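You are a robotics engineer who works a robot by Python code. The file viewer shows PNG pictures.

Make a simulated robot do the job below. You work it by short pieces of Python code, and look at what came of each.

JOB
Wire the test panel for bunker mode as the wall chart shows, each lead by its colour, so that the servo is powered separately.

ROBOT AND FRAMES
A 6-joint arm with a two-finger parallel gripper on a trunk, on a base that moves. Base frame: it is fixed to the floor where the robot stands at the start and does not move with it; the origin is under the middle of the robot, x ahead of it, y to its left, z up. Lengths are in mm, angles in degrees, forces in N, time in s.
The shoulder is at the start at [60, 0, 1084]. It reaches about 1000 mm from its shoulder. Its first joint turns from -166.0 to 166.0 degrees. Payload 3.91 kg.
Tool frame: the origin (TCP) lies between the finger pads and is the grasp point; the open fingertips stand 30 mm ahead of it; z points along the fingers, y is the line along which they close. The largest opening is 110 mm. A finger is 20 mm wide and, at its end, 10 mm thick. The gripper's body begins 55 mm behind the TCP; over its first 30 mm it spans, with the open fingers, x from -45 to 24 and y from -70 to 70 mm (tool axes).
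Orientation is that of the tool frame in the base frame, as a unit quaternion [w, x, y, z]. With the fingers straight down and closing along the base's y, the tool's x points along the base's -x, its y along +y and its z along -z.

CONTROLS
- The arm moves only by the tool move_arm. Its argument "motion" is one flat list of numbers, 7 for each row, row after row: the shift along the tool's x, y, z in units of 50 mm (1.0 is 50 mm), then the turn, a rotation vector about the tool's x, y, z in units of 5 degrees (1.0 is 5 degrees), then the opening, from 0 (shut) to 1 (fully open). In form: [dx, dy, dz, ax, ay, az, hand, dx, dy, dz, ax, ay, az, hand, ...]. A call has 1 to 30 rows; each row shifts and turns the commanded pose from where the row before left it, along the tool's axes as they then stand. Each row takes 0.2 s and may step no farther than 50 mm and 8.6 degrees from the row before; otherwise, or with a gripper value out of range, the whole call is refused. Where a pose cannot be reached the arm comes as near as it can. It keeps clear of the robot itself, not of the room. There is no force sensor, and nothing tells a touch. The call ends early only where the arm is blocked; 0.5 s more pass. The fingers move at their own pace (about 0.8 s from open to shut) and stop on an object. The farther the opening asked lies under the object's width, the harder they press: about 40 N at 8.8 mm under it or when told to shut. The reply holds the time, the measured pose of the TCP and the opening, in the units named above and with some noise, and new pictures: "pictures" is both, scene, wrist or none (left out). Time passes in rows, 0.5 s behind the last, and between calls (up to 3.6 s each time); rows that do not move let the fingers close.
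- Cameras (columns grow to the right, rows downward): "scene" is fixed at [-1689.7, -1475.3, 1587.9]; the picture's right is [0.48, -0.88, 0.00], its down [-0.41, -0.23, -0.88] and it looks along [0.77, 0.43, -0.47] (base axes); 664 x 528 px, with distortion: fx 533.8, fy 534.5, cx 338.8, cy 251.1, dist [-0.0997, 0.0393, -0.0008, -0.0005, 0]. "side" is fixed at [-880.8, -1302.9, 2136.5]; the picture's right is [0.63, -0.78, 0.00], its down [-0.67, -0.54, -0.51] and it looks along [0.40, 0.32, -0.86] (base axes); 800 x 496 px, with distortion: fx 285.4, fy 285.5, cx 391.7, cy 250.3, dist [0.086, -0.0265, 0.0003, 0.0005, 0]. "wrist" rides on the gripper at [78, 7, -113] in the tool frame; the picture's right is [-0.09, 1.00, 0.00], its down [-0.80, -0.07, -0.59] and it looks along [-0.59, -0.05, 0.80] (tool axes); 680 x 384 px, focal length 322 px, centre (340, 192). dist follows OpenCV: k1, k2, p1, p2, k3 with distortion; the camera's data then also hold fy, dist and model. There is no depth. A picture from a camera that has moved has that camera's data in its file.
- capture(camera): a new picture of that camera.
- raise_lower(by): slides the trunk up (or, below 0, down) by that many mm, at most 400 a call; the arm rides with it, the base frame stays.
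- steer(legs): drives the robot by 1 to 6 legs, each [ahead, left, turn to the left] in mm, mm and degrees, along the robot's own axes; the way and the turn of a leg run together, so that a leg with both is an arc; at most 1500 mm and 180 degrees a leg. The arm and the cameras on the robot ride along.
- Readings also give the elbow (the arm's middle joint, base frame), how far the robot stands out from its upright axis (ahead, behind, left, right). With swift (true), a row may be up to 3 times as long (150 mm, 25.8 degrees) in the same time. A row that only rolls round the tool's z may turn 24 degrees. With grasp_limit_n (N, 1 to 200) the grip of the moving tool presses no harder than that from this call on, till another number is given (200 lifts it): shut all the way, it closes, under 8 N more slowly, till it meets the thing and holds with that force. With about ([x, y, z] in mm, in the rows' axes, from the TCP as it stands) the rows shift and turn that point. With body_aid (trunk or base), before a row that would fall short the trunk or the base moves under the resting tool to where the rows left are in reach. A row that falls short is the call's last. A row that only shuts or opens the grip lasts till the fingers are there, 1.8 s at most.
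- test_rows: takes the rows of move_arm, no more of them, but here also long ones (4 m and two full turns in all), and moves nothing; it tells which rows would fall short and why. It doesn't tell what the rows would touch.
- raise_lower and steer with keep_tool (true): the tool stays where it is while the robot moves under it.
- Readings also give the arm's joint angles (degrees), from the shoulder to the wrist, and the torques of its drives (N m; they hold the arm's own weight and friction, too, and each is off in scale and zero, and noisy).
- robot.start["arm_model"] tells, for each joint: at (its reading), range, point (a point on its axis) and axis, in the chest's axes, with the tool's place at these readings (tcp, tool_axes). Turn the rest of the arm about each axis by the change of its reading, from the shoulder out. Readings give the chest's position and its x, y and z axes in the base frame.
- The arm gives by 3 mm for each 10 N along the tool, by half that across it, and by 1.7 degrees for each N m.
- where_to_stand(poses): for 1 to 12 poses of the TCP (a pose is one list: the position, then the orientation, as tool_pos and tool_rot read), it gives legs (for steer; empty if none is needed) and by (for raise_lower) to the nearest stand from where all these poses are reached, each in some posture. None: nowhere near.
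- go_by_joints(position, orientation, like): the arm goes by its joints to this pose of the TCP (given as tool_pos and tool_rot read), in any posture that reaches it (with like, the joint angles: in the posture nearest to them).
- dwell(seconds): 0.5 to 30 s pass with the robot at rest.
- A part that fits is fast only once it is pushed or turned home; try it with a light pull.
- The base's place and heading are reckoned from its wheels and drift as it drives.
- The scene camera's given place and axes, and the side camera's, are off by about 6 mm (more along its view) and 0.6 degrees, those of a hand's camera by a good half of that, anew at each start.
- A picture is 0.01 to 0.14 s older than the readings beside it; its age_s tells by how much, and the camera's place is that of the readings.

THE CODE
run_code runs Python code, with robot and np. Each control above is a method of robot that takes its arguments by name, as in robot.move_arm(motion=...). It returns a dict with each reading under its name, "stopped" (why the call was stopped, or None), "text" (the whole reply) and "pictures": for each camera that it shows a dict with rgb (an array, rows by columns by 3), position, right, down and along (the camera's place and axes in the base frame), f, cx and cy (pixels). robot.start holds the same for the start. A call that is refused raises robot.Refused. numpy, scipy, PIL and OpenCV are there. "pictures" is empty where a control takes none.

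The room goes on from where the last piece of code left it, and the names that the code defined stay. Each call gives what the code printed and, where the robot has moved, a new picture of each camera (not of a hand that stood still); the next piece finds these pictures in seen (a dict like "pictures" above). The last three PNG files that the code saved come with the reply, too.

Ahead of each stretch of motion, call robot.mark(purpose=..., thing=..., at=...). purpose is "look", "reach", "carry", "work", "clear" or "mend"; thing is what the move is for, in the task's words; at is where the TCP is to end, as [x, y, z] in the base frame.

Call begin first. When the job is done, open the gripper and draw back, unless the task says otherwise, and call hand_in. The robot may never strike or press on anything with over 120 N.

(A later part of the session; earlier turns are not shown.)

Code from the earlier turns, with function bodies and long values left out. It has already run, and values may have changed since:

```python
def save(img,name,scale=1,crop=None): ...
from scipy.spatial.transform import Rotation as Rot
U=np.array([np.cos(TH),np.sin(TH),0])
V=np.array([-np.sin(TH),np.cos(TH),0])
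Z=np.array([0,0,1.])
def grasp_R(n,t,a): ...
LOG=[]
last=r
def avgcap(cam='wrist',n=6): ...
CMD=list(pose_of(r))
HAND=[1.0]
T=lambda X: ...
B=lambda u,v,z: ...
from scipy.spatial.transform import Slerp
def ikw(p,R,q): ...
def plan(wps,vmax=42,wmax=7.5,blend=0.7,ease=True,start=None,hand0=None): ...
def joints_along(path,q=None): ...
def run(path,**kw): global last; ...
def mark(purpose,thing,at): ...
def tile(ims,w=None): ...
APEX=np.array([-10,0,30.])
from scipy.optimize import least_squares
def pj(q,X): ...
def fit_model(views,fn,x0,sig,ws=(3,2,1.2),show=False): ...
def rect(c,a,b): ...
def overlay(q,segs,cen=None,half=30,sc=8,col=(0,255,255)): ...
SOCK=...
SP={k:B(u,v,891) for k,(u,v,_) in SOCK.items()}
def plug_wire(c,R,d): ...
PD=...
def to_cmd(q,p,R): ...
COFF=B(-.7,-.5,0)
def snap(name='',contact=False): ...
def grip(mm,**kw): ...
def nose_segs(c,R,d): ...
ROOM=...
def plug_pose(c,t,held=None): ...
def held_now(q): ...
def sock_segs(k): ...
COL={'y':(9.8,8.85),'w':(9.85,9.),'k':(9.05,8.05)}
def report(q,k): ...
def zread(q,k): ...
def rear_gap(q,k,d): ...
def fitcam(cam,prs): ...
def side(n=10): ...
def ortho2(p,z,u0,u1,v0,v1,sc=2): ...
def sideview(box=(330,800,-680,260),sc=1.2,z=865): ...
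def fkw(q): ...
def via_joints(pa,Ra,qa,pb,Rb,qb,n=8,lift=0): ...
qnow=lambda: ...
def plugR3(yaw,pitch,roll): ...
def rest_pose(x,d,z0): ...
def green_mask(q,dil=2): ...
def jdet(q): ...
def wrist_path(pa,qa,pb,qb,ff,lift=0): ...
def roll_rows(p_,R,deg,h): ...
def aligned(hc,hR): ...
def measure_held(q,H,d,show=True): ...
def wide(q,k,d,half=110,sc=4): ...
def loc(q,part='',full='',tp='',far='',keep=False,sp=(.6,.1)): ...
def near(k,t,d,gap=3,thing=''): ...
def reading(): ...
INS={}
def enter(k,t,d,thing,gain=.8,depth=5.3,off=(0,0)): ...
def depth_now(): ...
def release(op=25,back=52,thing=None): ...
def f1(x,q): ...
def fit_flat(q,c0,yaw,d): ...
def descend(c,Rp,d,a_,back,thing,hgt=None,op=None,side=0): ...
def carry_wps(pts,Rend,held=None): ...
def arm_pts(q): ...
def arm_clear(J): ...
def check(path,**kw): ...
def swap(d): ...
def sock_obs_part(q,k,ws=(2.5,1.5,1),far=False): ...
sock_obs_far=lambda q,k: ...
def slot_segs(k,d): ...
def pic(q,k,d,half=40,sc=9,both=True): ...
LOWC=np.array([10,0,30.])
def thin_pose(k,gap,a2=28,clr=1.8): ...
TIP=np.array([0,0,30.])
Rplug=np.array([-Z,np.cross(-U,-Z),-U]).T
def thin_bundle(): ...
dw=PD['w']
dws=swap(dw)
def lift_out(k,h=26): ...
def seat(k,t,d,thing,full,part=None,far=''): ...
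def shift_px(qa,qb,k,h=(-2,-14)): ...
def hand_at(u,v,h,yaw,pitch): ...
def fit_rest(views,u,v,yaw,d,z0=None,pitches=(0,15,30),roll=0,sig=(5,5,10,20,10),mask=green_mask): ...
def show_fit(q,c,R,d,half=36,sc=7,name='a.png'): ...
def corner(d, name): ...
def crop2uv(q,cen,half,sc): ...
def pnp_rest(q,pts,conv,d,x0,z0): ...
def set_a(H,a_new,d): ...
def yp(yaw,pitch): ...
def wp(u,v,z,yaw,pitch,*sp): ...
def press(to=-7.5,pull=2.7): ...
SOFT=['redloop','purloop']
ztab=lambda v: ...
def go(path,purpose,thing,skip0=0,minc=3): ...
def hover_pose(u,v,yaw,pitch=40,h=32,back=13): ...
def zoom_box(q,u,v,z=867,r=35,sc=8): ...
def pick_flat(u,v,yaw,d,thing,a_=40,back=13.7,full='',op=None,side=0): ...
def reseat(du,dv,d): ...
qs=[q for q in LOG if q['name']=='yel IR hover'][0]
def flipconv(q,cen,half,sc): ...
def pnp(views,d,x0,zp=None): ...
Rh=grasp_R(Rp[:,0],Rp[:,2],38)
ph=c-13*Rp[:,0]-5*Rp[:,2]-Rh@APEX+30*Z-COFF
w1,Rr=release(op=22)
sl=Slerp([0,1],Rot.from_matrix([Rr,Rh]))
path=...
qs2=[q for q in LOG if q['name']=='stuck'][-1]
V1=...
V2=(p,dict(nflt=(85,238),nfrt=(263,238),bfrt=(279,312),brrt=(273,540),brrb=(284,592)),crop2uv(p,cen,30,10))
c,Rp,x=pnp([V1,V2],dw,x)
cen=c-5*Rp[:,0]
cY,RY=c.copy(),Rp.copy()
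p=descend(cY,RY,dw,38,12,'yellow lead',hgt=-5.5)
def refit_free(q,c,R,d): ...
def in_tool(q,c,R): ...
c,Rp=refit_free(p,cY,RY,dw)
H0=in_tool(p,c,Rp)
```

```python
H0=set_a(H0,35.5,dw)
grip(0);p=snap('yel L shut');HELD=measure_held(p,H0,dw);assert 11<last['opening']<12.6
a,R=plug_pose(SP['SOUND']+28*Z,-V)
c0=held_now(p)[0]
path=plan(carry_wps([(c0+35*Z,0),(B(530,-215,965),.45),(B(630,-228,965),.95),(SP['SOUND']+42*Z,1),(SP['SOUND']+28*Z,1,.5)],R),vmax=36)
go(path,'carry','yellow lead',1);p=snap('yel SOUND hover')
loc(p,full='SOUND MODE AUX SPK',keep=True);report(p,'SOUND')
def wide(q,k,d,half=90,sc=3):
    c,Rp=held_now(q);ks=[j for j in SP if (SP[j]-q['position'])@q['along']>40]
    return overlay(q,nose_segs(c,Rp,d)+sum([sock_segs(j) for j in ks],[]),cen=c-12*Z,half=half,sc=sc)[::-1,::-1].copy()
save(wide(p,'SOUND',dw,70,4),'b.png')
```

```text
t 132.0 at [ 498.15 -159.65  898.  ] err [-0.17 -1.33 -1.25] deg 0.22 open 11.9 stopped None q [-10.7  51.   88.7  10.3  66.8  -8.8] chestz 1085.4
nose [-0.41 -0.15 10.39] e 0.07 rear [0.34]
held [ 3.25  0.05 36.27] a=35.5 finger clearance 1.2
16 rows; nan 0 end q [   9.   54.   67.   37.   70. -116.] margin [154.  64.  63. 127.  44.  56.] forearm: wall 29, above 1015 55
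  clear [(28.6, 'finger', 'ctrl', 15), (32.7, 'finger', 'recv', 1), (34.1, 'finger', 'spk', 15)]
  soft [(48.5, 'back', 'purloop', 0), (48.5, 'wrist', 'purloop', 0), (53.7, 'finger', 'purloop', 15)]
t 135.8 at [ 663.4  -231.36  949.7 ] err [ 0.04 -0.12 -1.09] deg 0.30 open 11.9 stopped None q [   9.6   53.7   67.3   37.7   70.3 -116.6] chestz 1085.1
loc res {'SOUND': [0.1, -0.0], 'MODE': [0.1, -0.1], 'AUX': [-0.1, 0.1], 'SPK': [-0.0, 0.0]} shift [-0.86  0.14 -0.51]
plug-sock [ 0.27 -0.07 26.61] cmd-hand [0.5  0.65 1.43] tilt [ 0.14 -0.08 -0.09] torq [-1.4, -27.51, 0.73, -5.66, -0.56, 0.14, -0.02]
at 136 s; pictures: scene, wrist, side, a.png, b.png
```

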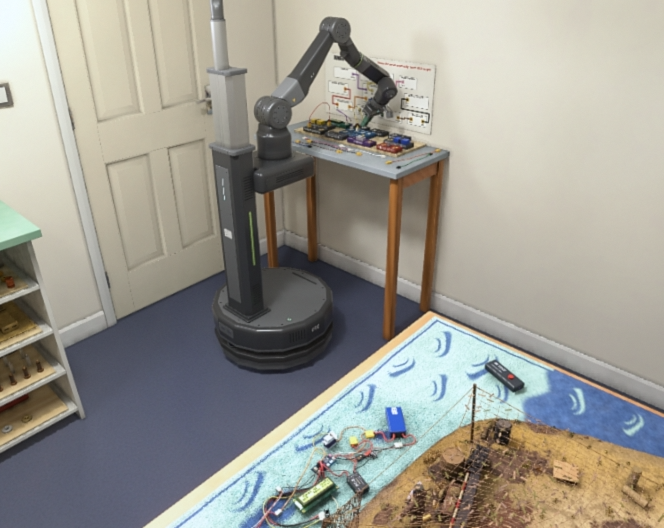

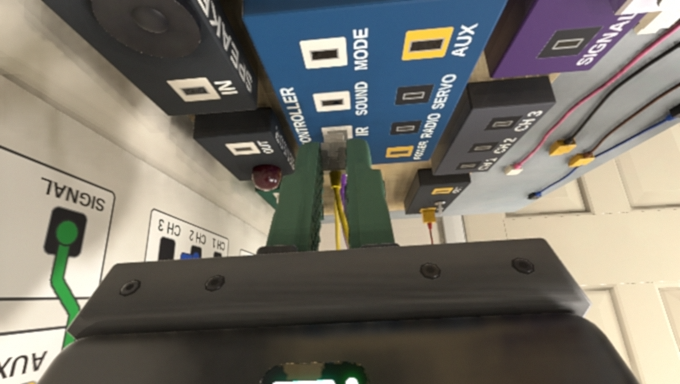

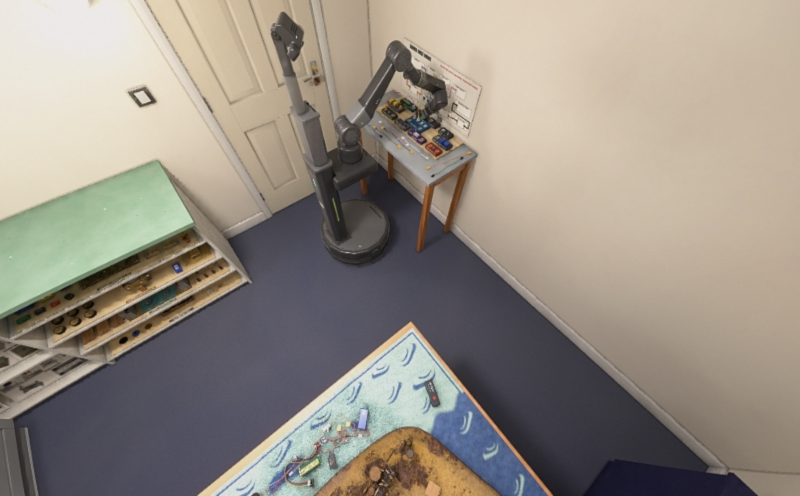

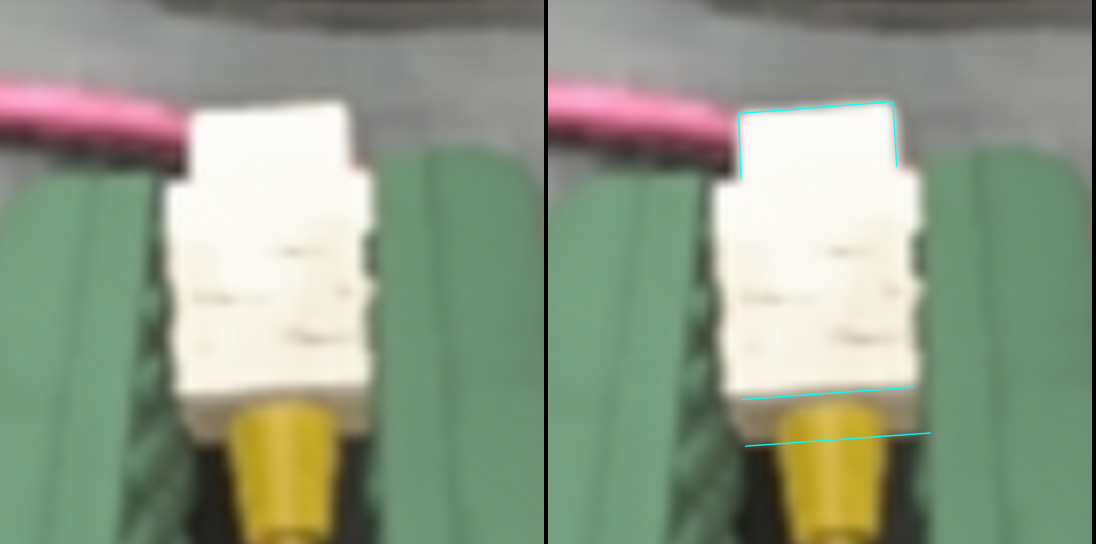

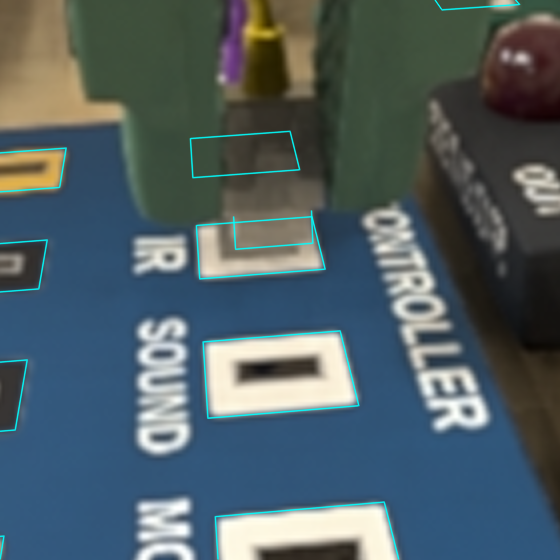

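```python
def get_in(k,t,d,thing,full,part=None,far=''):
    p=near(k,t,d,2.2,thing);loc(p,full=full,part=k if part is None else part,far=far);report(p,k)
    e=T(held_now(p)[0]-SP[k]);assert np.abs(e[:2]).max()<2.5
    enter(k,t,d,thing,depth=min(5.3,d['l']-1.5),gain=.85)
    for it in range(3):
        p=snap('entered',True);loc(p,full=full);report(p,k);e=T(held_now(p)[0]-SP[k])
        if e[2]<d['l']-1.5: INS['gap']=e[2];return True
        if it==2 or np.abs(e[:2]).max()<.4: break
        reseat(-e[0]*1.25,-e[1]*1.25,d)
    save(pic(p,k,d,34,8),'a.png');print('NOT IN');return False
def seat(k,t,d,thing,full,part=None,far=''):
    if get_in(k,t,d,thing,full,part,far): return press()
    return None,None
if get_in('SOUND',-V,dw,'yellow lead','MODE AUX SPK SENS'): save(pic(LOG[-1],'SOUND',dw,30,7),'a.png')
```

```text
t 136.5 at [ 661.94 -230.37  932.3 ] err [-1.22  0.73 -0.42] deg 0.48 open 11.9 stopped None q [   9.6   55.3   67.5   38.1   68.9 -117.7] chestz 1085.1
loc res {'SOUND': [0.1, -0.2], 'MODE': [0.1, -0.1], 'AUX': [-0.1, 0.1], 'SPK': [0.0, 0.0], 'SENS': [-0.2, 0.2]} shift [-0.32 -0.22 -0.59]
plug-sock [-0.36  0.76  9.28] cmd-hand [ 0.95 -0.02  0.7 ] tilt [ 0.3  -0.18 -0.2 ] torq [-0.78, -27.39, 0.79, -5.48, -0.55, 0.1, -0.02]
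t 137.8 at [ 662.32 -230.69  927.9 ] err [-1.14  1.05  2.97] deg 0.62 open 11.9 stopped None q [   9.6   56.1   67.    37.9   69.1 -118.1] chestz 1085.8
   plug-sock [-0.24  0.84  4.35] cmd 1.5 torq [  0.41 -24.93  -4.93  -1.5   -0.68  -0.02]
loc res {'MODE': [0.1, -0.1], 'AUX': [-0.0, 0.0], 'SPK': [0.0, 0.0], 'SENS': [-0.1, -0.1]} shift [ 0.44 -0.2  -0.41]
plug-sock [0.4  0.93 4.2 ] cmd-hand [ 0.28 -0.79 -1.97] tilt [ 0.39 -0.06  0.27] torq [0.41, -24.93, 0.56, -4.93, -1.5, -0.68, -0.02]
at 138 s; pictures: scene, wrist, side, a.png
```

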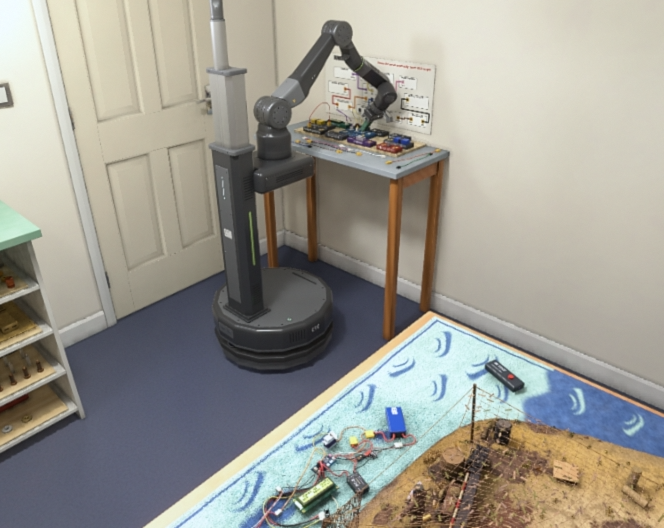

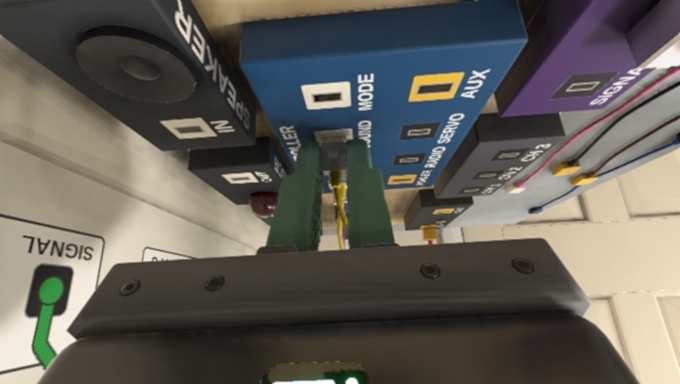

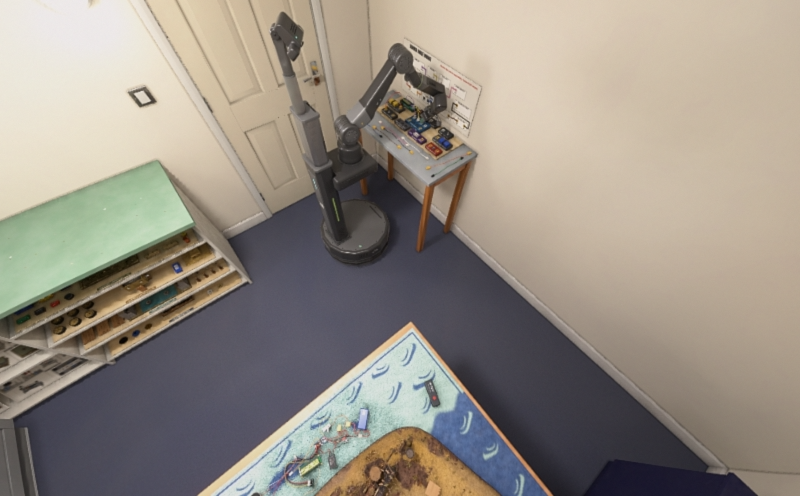

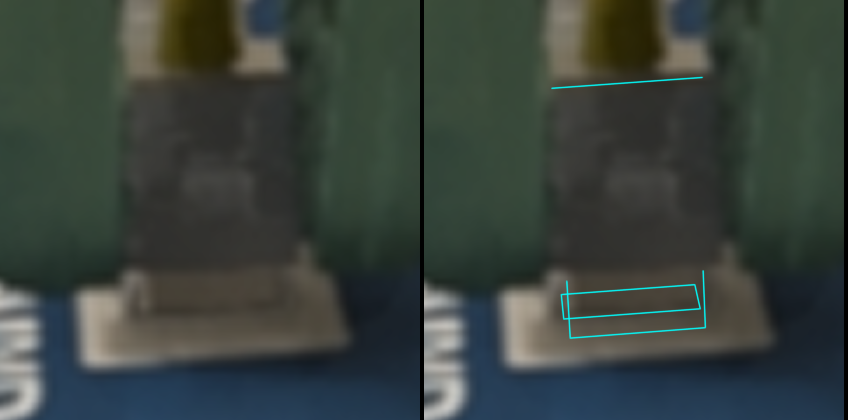

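```python
def deepen(k,full,to=.3):
    run([(INS['pc']+to*Z,INS['Rc'],0)]);p=snap('fixture',True);loc(p,full=full);report(p,k);INS['home']=INS['gap']=T(held_now(p)[0]-SP[k])[2]
deepen('SOUND','MODE AUX SPK SENS')
ROOM['yelloop']=(645,680,-230,-160,800,1005);SOFT.append('yelloop')
def to_thin(k,thing,a2=30):
    gap=INS['gap'];w1,Rr=release(op=22,back=48);pg,Rg,cF=thin_pose(k,gap,a2);ph=pg-34*Rg[:,2]-COFF
    Rm=Slerp([0,1],Rot.from_matrix([Rr,Rg]))(.55).as_matrix()
    path=plan([(w1,Rr,None,.8),(SP[k]+B(-42,-30,58)-Rm@TIP,Rm,None),(ph-10*Rg[:,2],Rg,18/110),(ph,Rg,None,.5)],vmax=35)
    J=joints_along(path);print([jdet(q)[0] for q in J],jdet(ikw(pg,Rg,J[-1])[0]),ikw(pg,Rg,J[-1])[0]);return path,cF
for a2 in(20,24,28,34,40):
    print(a2,[(k,ikw(*thin_pose(k,3,a2)[:2],np.array([0,46,100,0,10,0.]))[0].round().tolist()) for k in('SOUND','SENS','MODE','SPK','MSW')])
```

```text
t 138.5 at [ 663.79 -231.27  926.1 ] err [0.33 0.47 2.37] deg 0.68 open 11.9 stopped None q [   9.6   56.2   66.9   38.1   69.  -118.2] chestz 1085.7
loc res {'MODE': [0.1, -0.0], 'AUX': [-0.0, -0.0], 'SPK': [0.1, 0.1], 'SENS': [-0.2, -0.1]} shift [-0.92  0.27 -0.02]
plug-sock [0.43 0.84 3.54] cmd-hand [ 0.24 -0.63 -2.46] tilt [ 0.53 -0.04  0.28] torq [0.88, -23.92, 0.81, -5.14, -1.65, -0.81, -0.01]
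20 [('SOUND', [-6.0, 46.0, 92.0, -6.0, 22.0, 11.0]), ('SENS', [-11.0, 52.0, 79.0, -7.0, 29.0, 16.0]), ('MODE', [-2.0, 46.0, 91.0, -2.0, 22.0, 3.0]), ('SPK', [-4.0, 52.0, 79.0, -2.0, 29.0, 5.0]), ('MSW', [9.0, 53.0, 74.0, 6.0, 33.0, -14.0])]
24 [('SOUND', [-7.0, 46.0, 96.0, -10.0, 15.0, 16.0]), ('SENS', [-11.0, 51.0, 83.0, -12.0, 22.0, 20.0]), ('MODE', [-2.0, 46.0, 94.0, -3.0, 16.0, 5.0]), ('SPK', [-4.0, 51.0, 82.0, -4.0, 23.0, 7.0]), ('MSW', [9.0, 52.0, 77.0, 8.0, 28.0, -16.0])]
28 [('SOUND', [-6.0, 46.0, 102.0, -30.0, 5.0, 34.0]), ('SENS', [-11.0, 51.0, 88.0, -20.0, 15.0, 29.0]), ('MODE', [-2.0, 46.0, 98.0, -6.0, 9.0, 8.0]), ('SPK', [-4.0, 51.0, 85.0, -6.0, 16.0, 9.0]), ('MSW', [10.0, 52.0, 79.0, 12.0, 22.0, -20.0])]
34 [('SOUND', [-9.0, 45.0, 100.0, 7.0, 2.0, 1.0]), ('SENS', [2.0, 51.0, 93.0, -148.0, -2.0, 147.0]), ('MODE', [-3.0, 45.0, 100.0, 5.0, 1.0, -3.0]), ('SPK', [-3.0, 51.0, 93.0, -29.0, 3.0, 31.0]), ('MSW', [11.0, 51.0, 81.0, 23.0, 15.0, -32.0])]
40 [('SOUND', [-4.0, 45.0, 97.0, 53.0, -3.0, -50.0]), ('SENS', [-15.0, 50.0, 92.0, 7.0, 0.0, 4.0]), ('MODE', [-2.0, 46.0, 102.0, 9.0, -8.0, -8.0]), ('SPK', [-5.0, 50.0, 90.0, 13.0, -0.0, -9.0]), ('MSW', [13.0, 51.0, 82.0, 46.0, 11.0, -55.0])]
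at 138 s; pictures: scene, wrist, side
```

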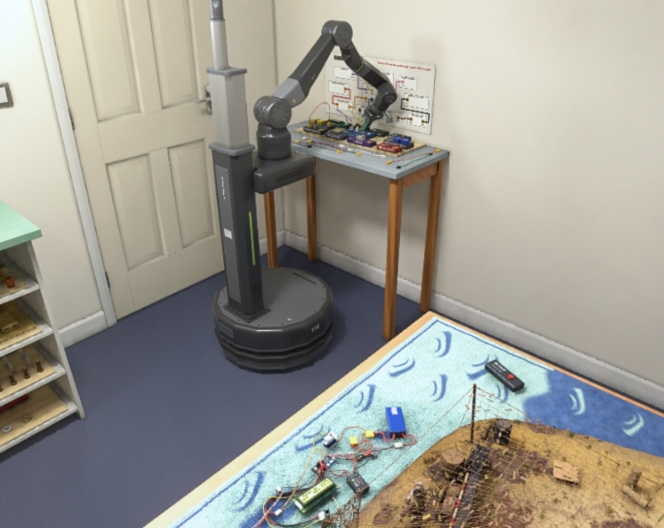

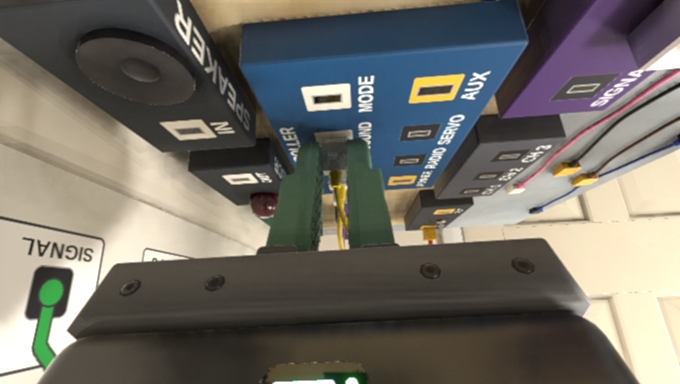

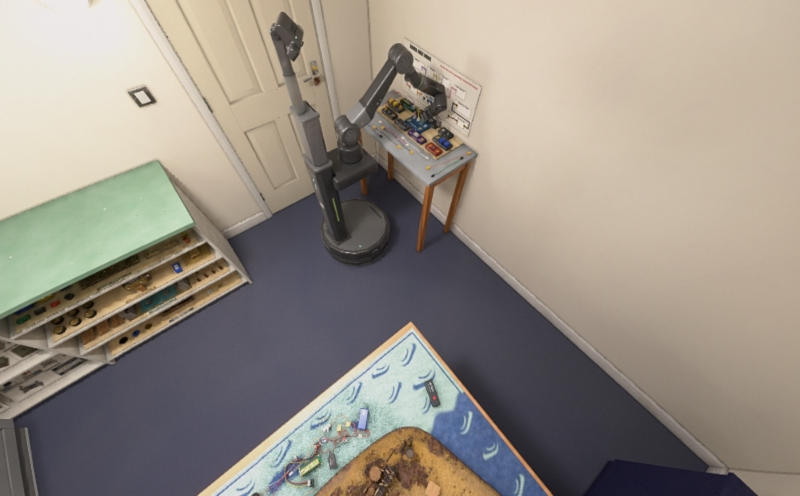

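```python
path,cF=to_thin('SOUND','yellow lead',24)
mark('clear','yellow lead',path[2][0]);run(path[:3]);p=snap('yel retreat')
save(avgcap('scene')['rgb'],'b.png',9,(300,85,400,160))
save(p['rgb'][::-1,::-1].copy(),'a.png',3,(200,120,480,384))
```

```text
t 139.3 at [ 662.72 -233.26  926.2 ] err [-0.75 -1.53 -0.77] deg 0.44 open 21.7 stopped None q [   9.7   55.8   67.6   38.    68.3 -118.1] chestz 1085.8
[3.415, 3.439, 3.359, 3.166, 2.923, 2.661, 2.38, 2.1, 1.824, 1.58, 1.362, 1.152, 0.964, 0.808, 0.726, 0.695] (0.582, 0.123) [ -6.79  45.63  96.23 -10.93  14.48  16.56]
t 140.4 at [ 656.21 -258.7   965.5 ] err [-1.96 -0.61 -0.4 ] deg 0.32 open 21.7 stopped None q [  12.2   51.4   68.6   37.2   70.  -113.9] chestz 1085.8
at 140 s; pictures: scene, wrist, side, b.png, a.png
```

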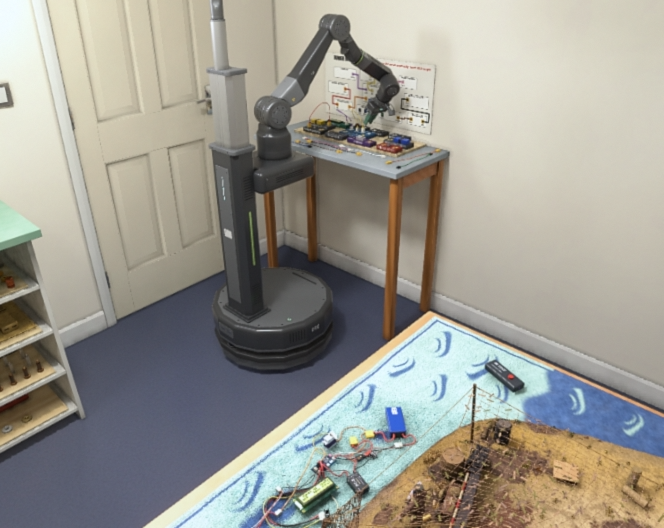

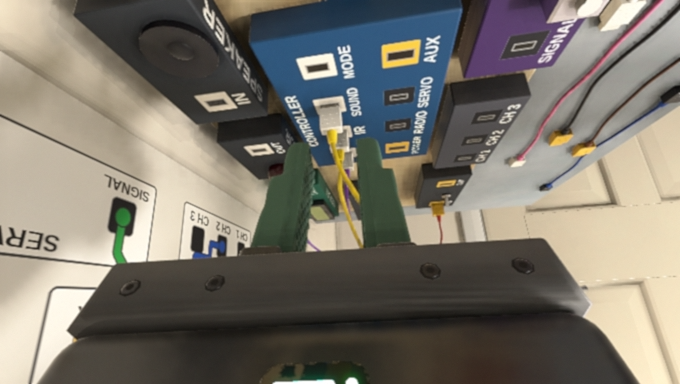

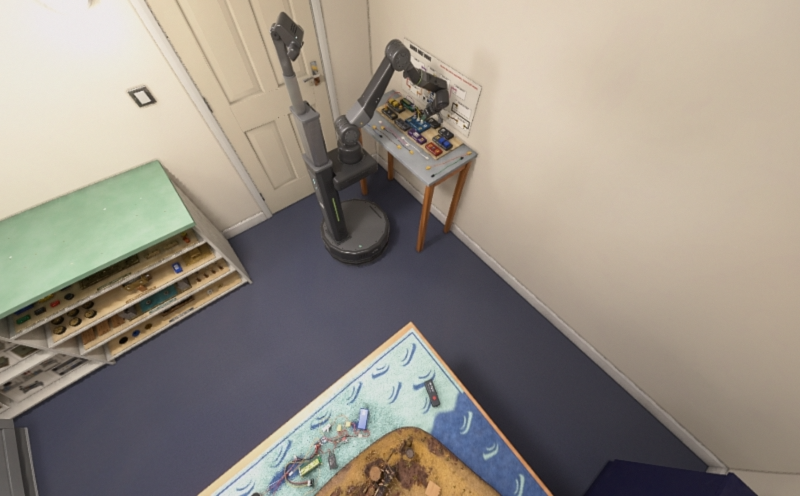

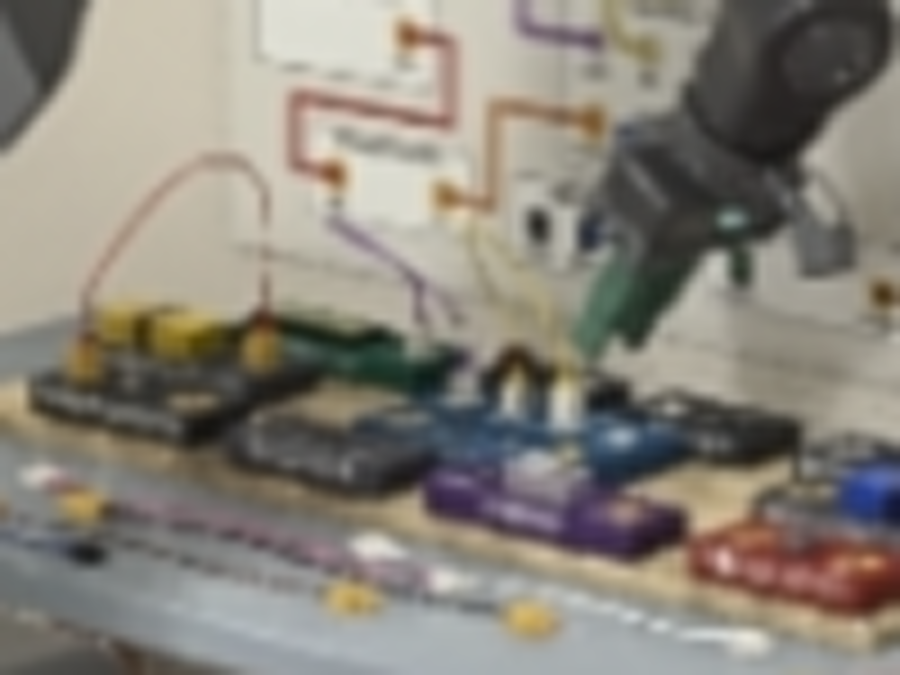

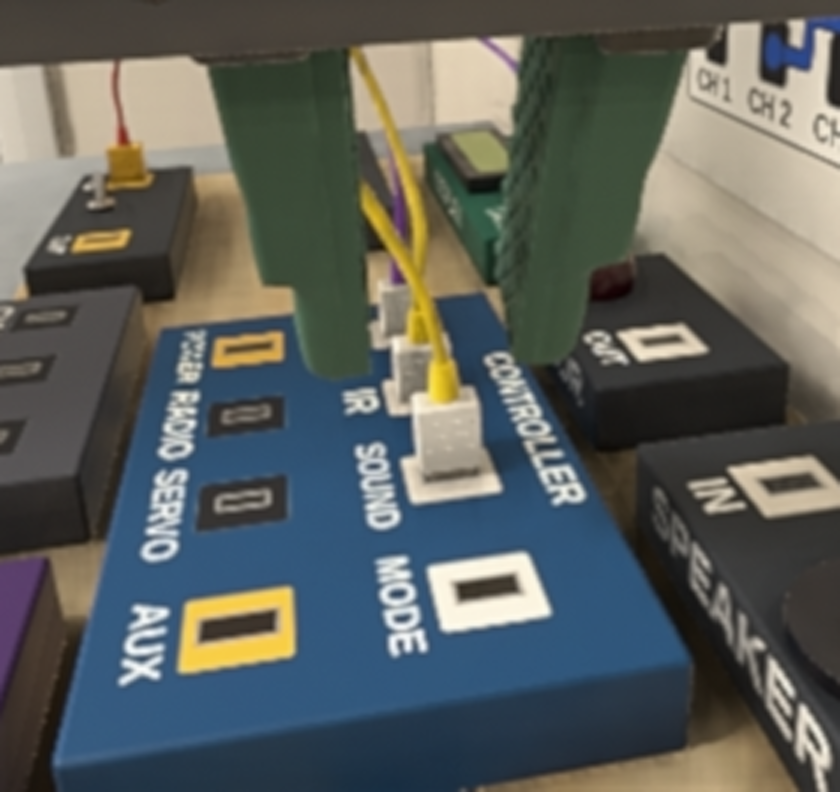

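```python
def thin_approach(k,a2,pre=[]):
    pg,Rg,cF=thin_pose(k,INS['gap'],a2);ph=pg-30*U+10*Z-COFF;Rr=INS['Rc']
    Rm=Slerp([0,1],Rot.from_matrix([Rr,Rg]))(.6).as_matrix()
    return plan(pre+[(SP[k]+B(-52,-34,52)-Rm@TIP,Rm,None),(ph+B(-22,-3,14),Rg,18/110),(ph,Rg,None,.5)],vmax=35),cF
path,cF=thin_approach('SOUND',24)
go(path,'reach','yellow lead');p=snap('yel thin hover');loc(p,full='MODE AUX POWER SPK')
save(overlay(p,plug_wire(cF,Rplug,dws),cen=cF,half=90,sc=4)[::-1,::-1].copy(),'a.png')
```

```text
15 rows; nan 0 end q [ -7.  42. 102. -14.  12.  20.] margin [152.  67.  48. 124.  47.  61.] forearm: wall 51, above 1015 50
  clear [(14.7, 'finger', 'ctrl', 14), (35.7, 'finger', 'board', 14), (36.5, 'finger', 'recv', 12)]
  soft [(0.2, 'finger', 'yelloop', 14), (3.3, 'body', 'yelloop', 14), (8.0, 'body', 'purloop', 14)]
t 143.7 at [ 623.36 -213.26  938.2 ] err [-0.09 -0.44  0.02] deg 0.18 open 18.7 stopped None q [ -7.   42.2 101.8 -13.   12.1  18.9] chestz 1085.2
loc res {'MODE': [0.1, 0.1], 'AUX': [-0.1, -0.1], 'POWER': [-0.1, 0.1], 'SPK': [0.4, -0.0]} shift [ 0.82  1.42 -0.49]
at 144 s; pictures: scene, wrist, side, a.png
```

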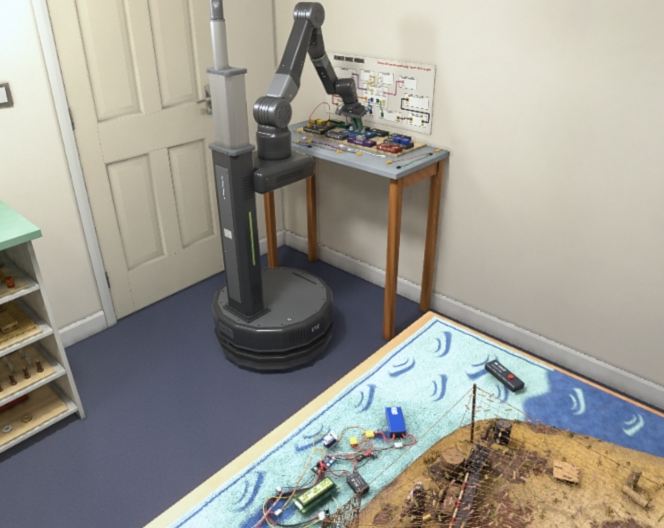

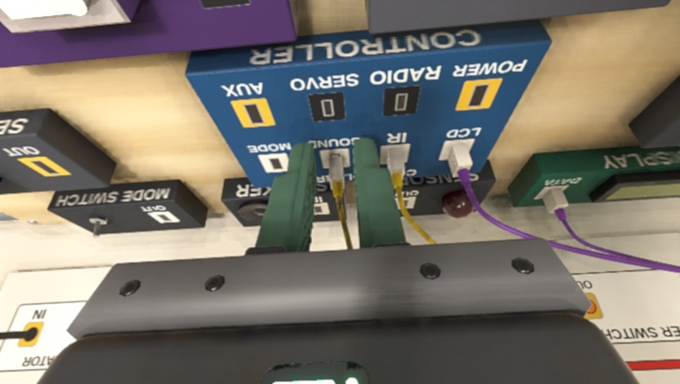

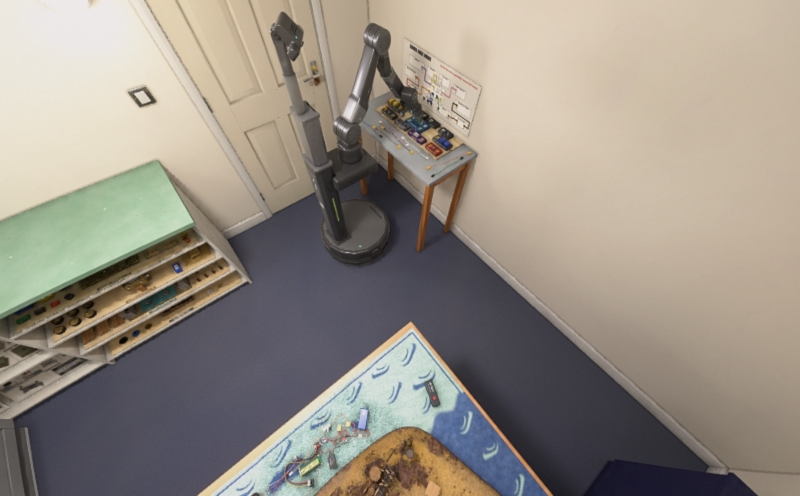

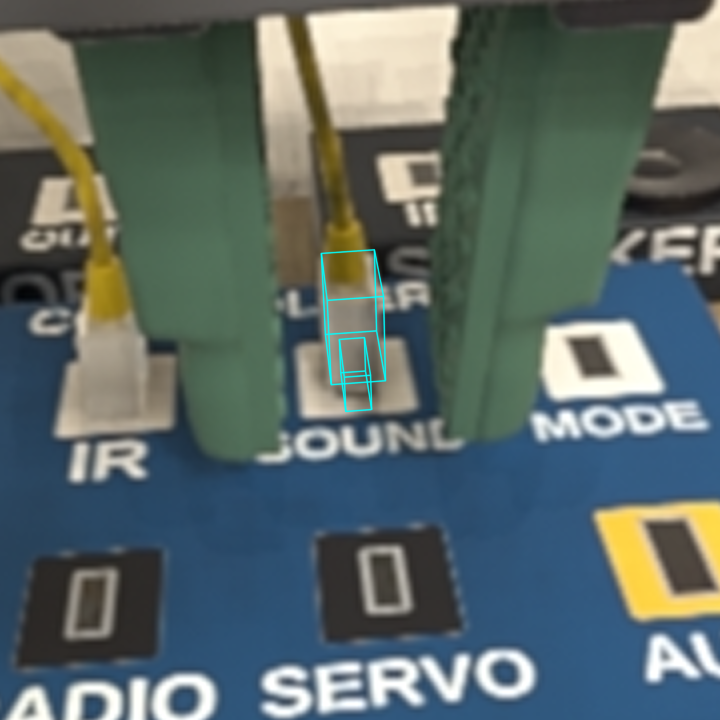

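```python
def thin_grip(k,a2,thing,full):
    global HELD
    q=LOG[-1];pg,Rg,cF=thin_pose(k,INS['gap'],a2);pc,Rc=to_cmd(q,pg,Rg)
    path=plan([(pc-8*U+2*Z,Rc,17.5/110),(pc,Rc,None,.5)],vmax=14,blend=.4)
    mark('reach',thing,pg);run(path);q=snap('thin down');loc(q,full=full)
    hc=q['hR'].T@(cF-q['hp']);print('in tool',hc);assert abs(hc[1])<2.8
    if abs(hc[1])>.9: run([(CMD[0]+CMD[1][:,1]*hc[1],CMD[1],HAND[0])]+[(CMD[0]+CMD[1][:,1]*hc[1],CMD[1],0)]*3)
    else: grip(0)
    q=snap('thin shut',True);loc(q,full=full);assert 6<last['opening']<7.6
    HELD=aligned(q['hR'].T@(cF-q['hp']),q['hR'].T@Rplug);print(HELD[0],'clear',(HELD[0]-LOWC)@HELD[1][:,0])
    return overlay(q,plug_wire(cF,Rplug,dws),cen=cF+6*Z,half=30,sc=8)[::-1,::-1]
def lift_to(k,via,thing,h=26):
    a,R=plug_pose(SP[k]+h*Z,-U);st=CMD[0].copy();pre=[(st+z*Z,CMD[1].copy(),0) for z in(2.5,6,11)]
    path=pre+plan([(st+28*Z,CMD[1],0)]+[(x-R@HELD[0]-COFF,R,0) for x in via]+[(a-COFF+6*Z,R,0),(a-COFF,R,0,.5)],vmax=24,start=pre[-1][:2])
    go(path,'carry',thing,3);return snap(k+' hover')
im1=thin_grip('SOUND',24,'yellow lead','AUX MODE POWER SERVO')
p=lift_to('SENS',[B(722,-205,925)],'yellow lead');loc(p,full='SENS SPK MODE',keep=True);report(p,'SENS')
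c,Rp=held_now(p);save(tile([im1,wide(p,'SENS',dws,60,4),overlay(p,plug_wire(c,Rp,dws),cen=c,half=30,sc=8)[::-1,::-1]]),'a.png')
```

```text
t 145.0 at [ 652.71 -214.96  928.9 ] err [ 0.03 -0.76 -0.53] deg 0.29 open 17.9 stopped None q [ -6.5  45.4  96.2 -10.5  14.7  16.2] chestz 1085.2
loc res {'AUX': [-0.0, -0.1], 'MODE': [-0.0, 0.0], 'POWER': [-0.0, 0.0], 'SERVO': [0.1, 0.0]} shift [ 0.3   0.18 -0.22]
in tool [ 4.62  0.85 35.13]
t 145.6 at [ 652.74 -214.64  929.1 ] err [ 0.06 -0.45 -0.33] deg 0.33 open 6.7 stopped None q [-6.5 45.3 96.  -9.7 15.  15.5] chestz 1085.2
loc res {'AUX': [-0.0, -0.0], 'MODE': [0.0, 0.1], 'POWER': [-0.0, -0.0], 'SERVO': [0.0, 0.0]} shift [-0.35  0.74  0.08]
[ 4.66 -0.1  35.28] clear 2.6614204387924683
7 rows; nan 0 end q [-11.  49.  83. -10.  25.  19.] margin [153.  69.  57. 154.  89. 153.] forearm: wall 94, above 1015 63
  clear [(14.5, 'finger', 'dome', 6), (25.6, 'finger', 'ctrl', 0), (27.9, 'finger', 'sens', 6)]
  soft [(-29.6, 'body', 'purloop', 6), (-17.4, 'finger', 'yelloop', 0), (-9.5, 'finger', 'purloop', 6)]
t 148.7 at [ 720.   -164.39  951.1 ] err [-0.34  0.1  -0.32] deg 0.12 open 6.7 stopped None q [-10.9  48.6  83.  -10.1  25.   18.8] chestz 1085.2
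loc res {'SENS': [0.1, -0.0], 'SPK': [-0.0, -0.1], 'MODE': [-0.0, 0.1]} shift [-0.39  0.51 -0.36]
plug-sock [-0.79  0.67 25.36] cmd-hand [ 1.5  -0.13  0.64] tilt [ 0.02 -0.01  0.12] torq [-0.31, -24.85, 0.88, -5.62, -1.13, -0.59, -0.05]
at 149 s; pictures: scene, wrist, side, a.png
```

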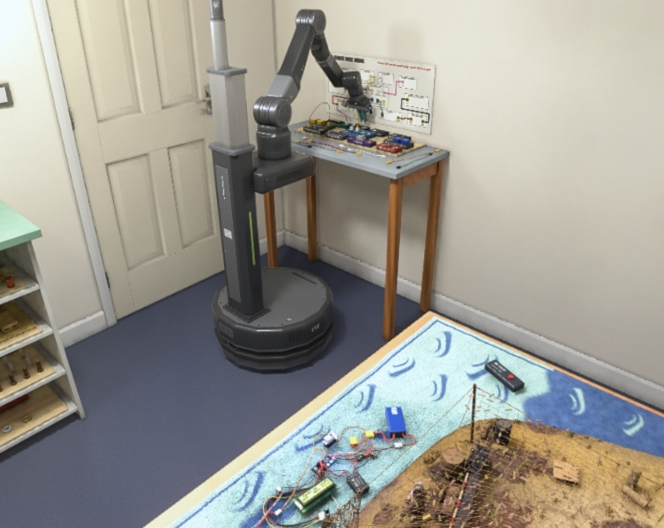

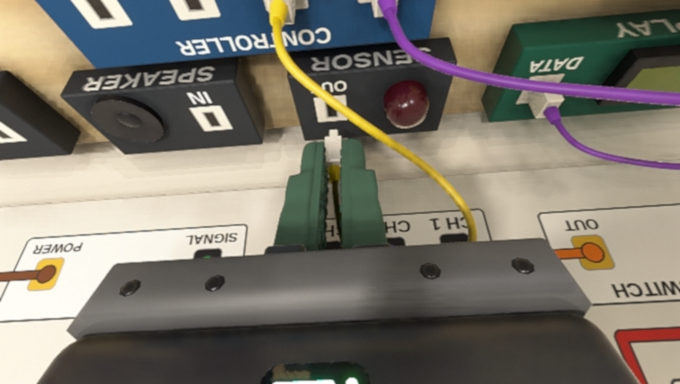

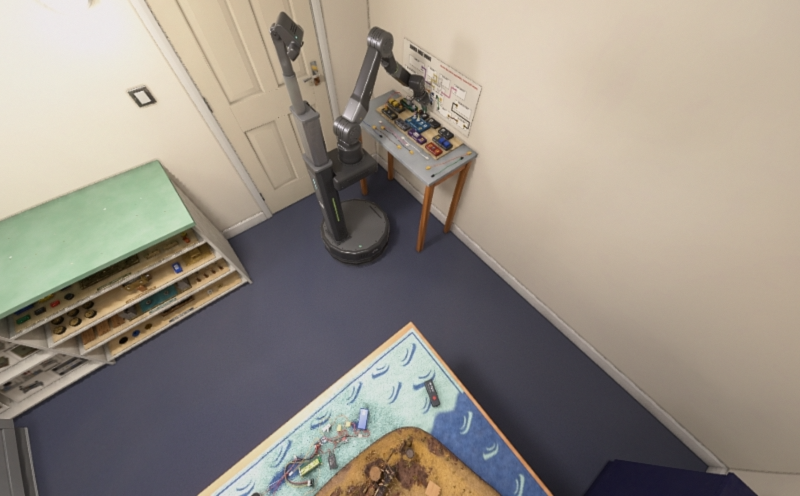

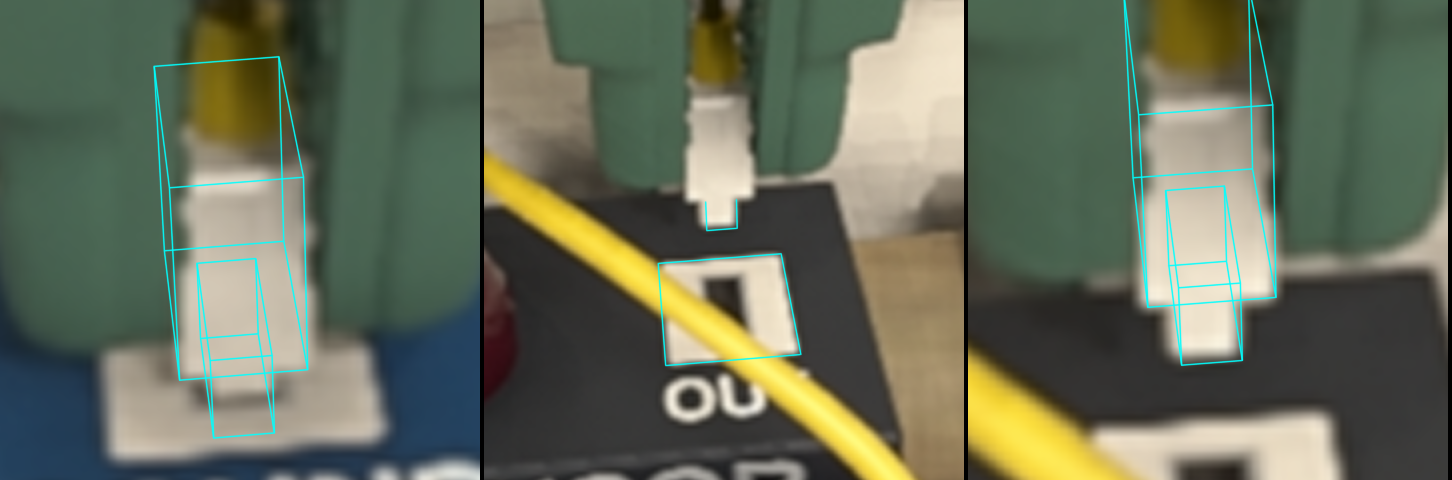

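```python
HELD=measure_held(p,HELD,dws,False)
q1,q2=seat('SENS',-U,dws,'yellow lead','SPK MODE MSW',part='')
```

```text
nose [-0.58 -0.48  4.45] e 0.09 rear [-0.21]
held [ 4.43  0.38 34.75] a=24.0 finger clearance 2.1
t 149.6 at [ 721.08 -166.4   934.1 ] err [-0.05 -0.8   0.13] deg 0.34 open 6.7 stopped None q [-10.7  50.4  83.3 -10.7  22.9  19.3] chestz 1085.2
loc res {'SPK': [0.1, -0.0], 'MODE': [-0.0, -0.0], 'MSW': [-0.0, 0.0]} shift [-0.44  0.75 -0.24]
plug-sock [ 0.39 -0.1   8.33] cmd-hand [1.12 0.01 0.82] tilt [ 0.07 -0.04  0.22] torq [0.03, -24.31, 0.57, -4.94, -1.05, -0.36, -0.11]
t 150.7 at [ 719.78 -165.67  929.2 ] err [-1.02 -0.16  2.06] deg 0.41 open 6.7 stopped None q [-10.8  50.8  83.5 -11.   22.2  19.7] chestz 1085.3
   plug-sock [-0.44 -0.    5.01] cmd 1.5 torq [  0.07 -21.31  -3.42  -0.84   0.02  -0.07]
loc res {'SPK': [0.1, 0.0], 'MODE': [-0.0, 0.0], 'MSW': [-0.0, -0.0]} shift [-0.05  0.57  0.69]
plug-sock [-0.27  0.12  5.67] cmd-hand [ 1.61 -0.07 -3.31] tilt [ 0.14 -0.3   0.23] torq [0.07, -21.31, 0.57, -3.42, -0.84, 0.02, -0.07]
NOT IN
at 151 s; pictures: scene, wrist, side, a.png
```

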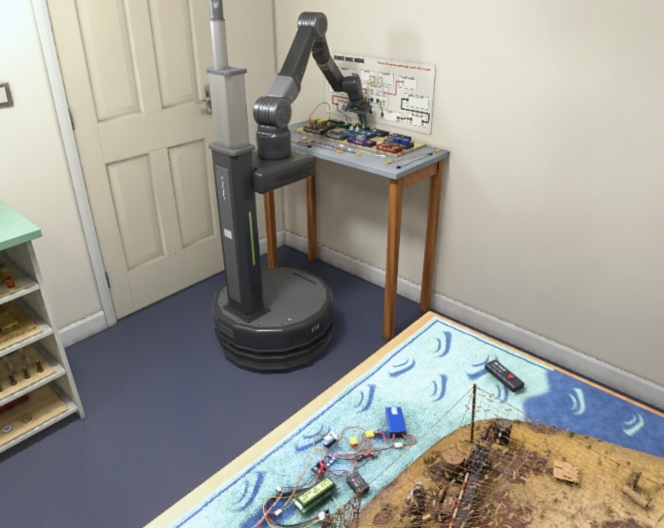

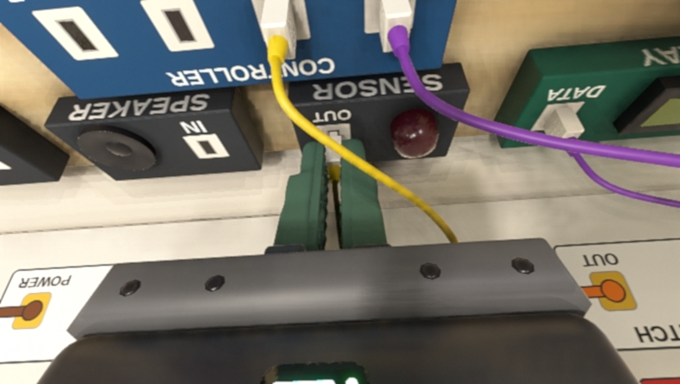

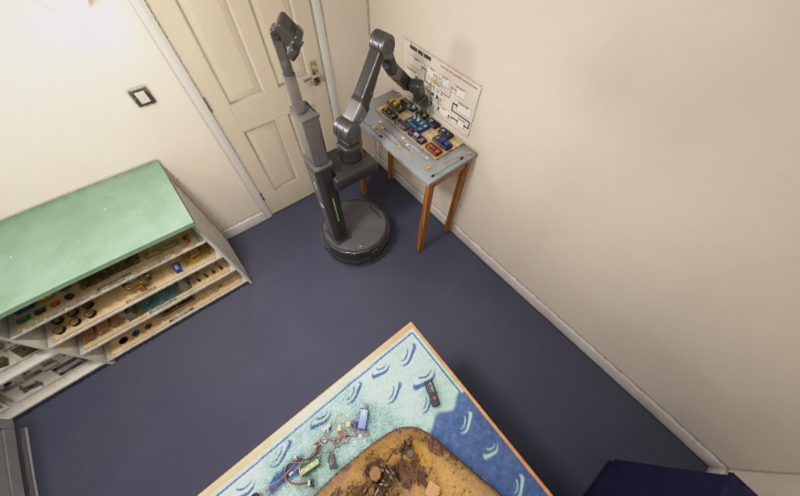

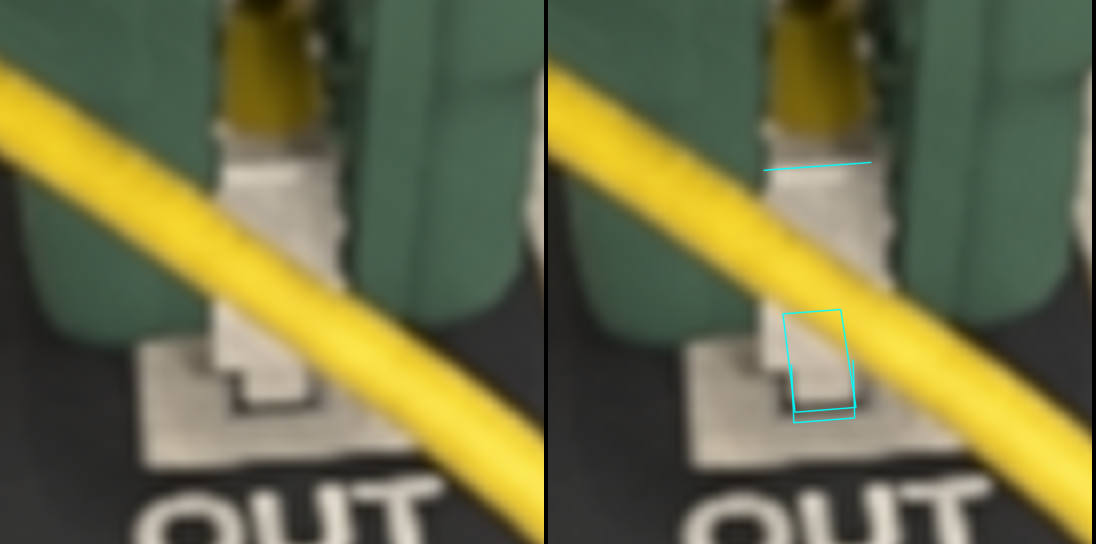

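```python
q1,q2=press(to=-7)
```

```text
t 151.7 at [ 719.48 -166.15  926.2 ] err [-1.31 -0.64  7.56] deg 0.69 open 6.7 stopped None q [-10.7  51.3  83.6 -11.4  21.3  20.2] chestz 1085.6
   plug-sock [ 0.54 -0.54  0.86] cmd -7.0 torq [ -0.8  -15.03  -0.36  -0.46   0.4   -0.06]
t 152.6 at [ 719.87 -166.06  926.7 ] err [-0.93 -0.55 -2.12] deg 0.46 open 6.7 stopped None q [-10.7  51.   83.3 -10.7  22.5  19.4] chestz 1085.3
   plug-sock [-0.18 -0.14  1.99] cmd 3.2 torq [  0.63 -30.32  -6.73  -1.56  -0.98  -0.12]
rose by 0.71
at 153 s; pictures: scene, wrist, side, a.png
```

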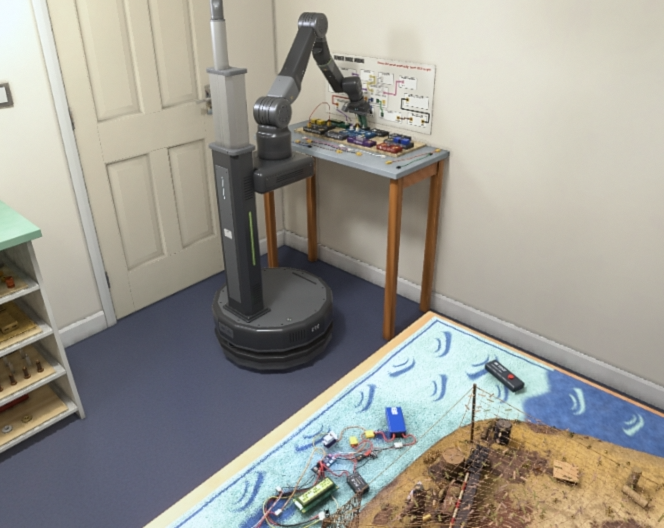

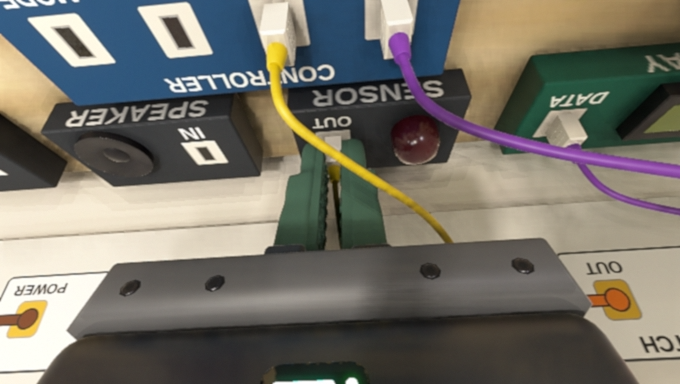

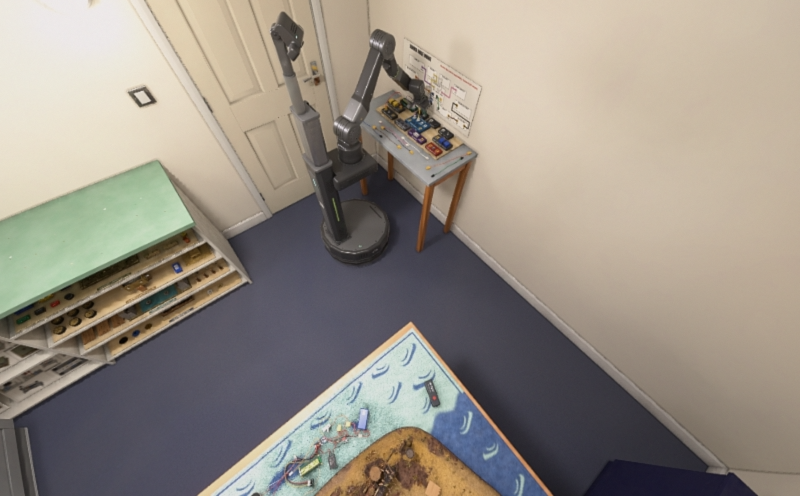

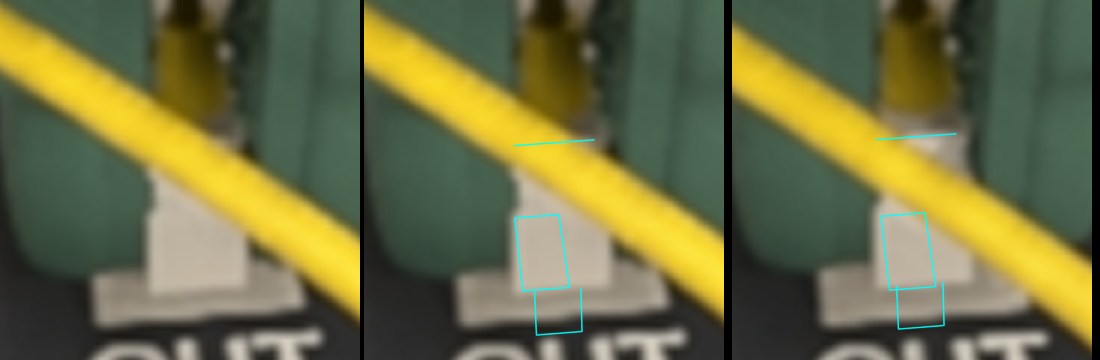

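```python
def seat_gap(q,k,d,full=None):
    """height of the body's lower near edge over the collar's near edge, from the picture alone"""
    a,b=COL[SOCK[k][2]];o=q['position']-SP[k];e=PD[SOCK[k][2]]
    if abs(o@V)>abs(o@U): A,Dn,ce,pe,hw=U,np.sign(o@V)*V,b,e['Tk']/2,e['W']/2
    else: A,Dn,ce,pe,hw=V,np.sign(o@U)*U,a,e['W']/2,e['Tk']/2
    c=held_now(q)[0];off=((c-SP[k])@A)*A
    y,_=fit_model([q],lambda y,q:[(SP[k]+off+Dn*ce-A*hw*.8+y[0]*Z,SP[k]+off+Dn*ce+A*hw*.8+y[0]*Z)],[0],[5],(2.2,1))
    x,_=fit_model([q],lambda x,q:[(SP[k]+off+Dn*pe-A*hw*.9+x[0]*Z,SP[k]+off+Dn*pe+A*hw*.9+x[0]*Z)],[y[0]+.8],[5],(1.2,.8))
    return round(x[0]-y[0],2)
idx=[i for i,q in enumerate(LOG) if q['name'] in('press','pull','pull2')];print([(i,LOG[i]['name']) for i in idx])
ims=[]
for i,k in[(idx[2],'DATA'),(idx[4],'DATA'),(idx[-2],'SENS'),(idx[-1],'SENS')]:
    print(k,seat_gap(LOG[i],k,dws));ims.append(overlay(LOG[i],[],cen=LOG[i]['hp']+LOG[i]['hR']@np.array([5,0,35.]),half=20,sc=10)[::-1,::-1])
save(tile(ims),'a.png')
```

```text
[(18, 'press'), (19, 'pull'), (33, 'press'), (34, 'pull'), (35, 'pull2'), (47, 'press'), (48, 'pull'), (56, 'press'), (57, 'pull'), (72, 'press'), (73, 'pull')]
DATA -0.05
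DATA 0.66
SENS 0.34
SENS 0.89
at 153 s; pictures: a.png
```

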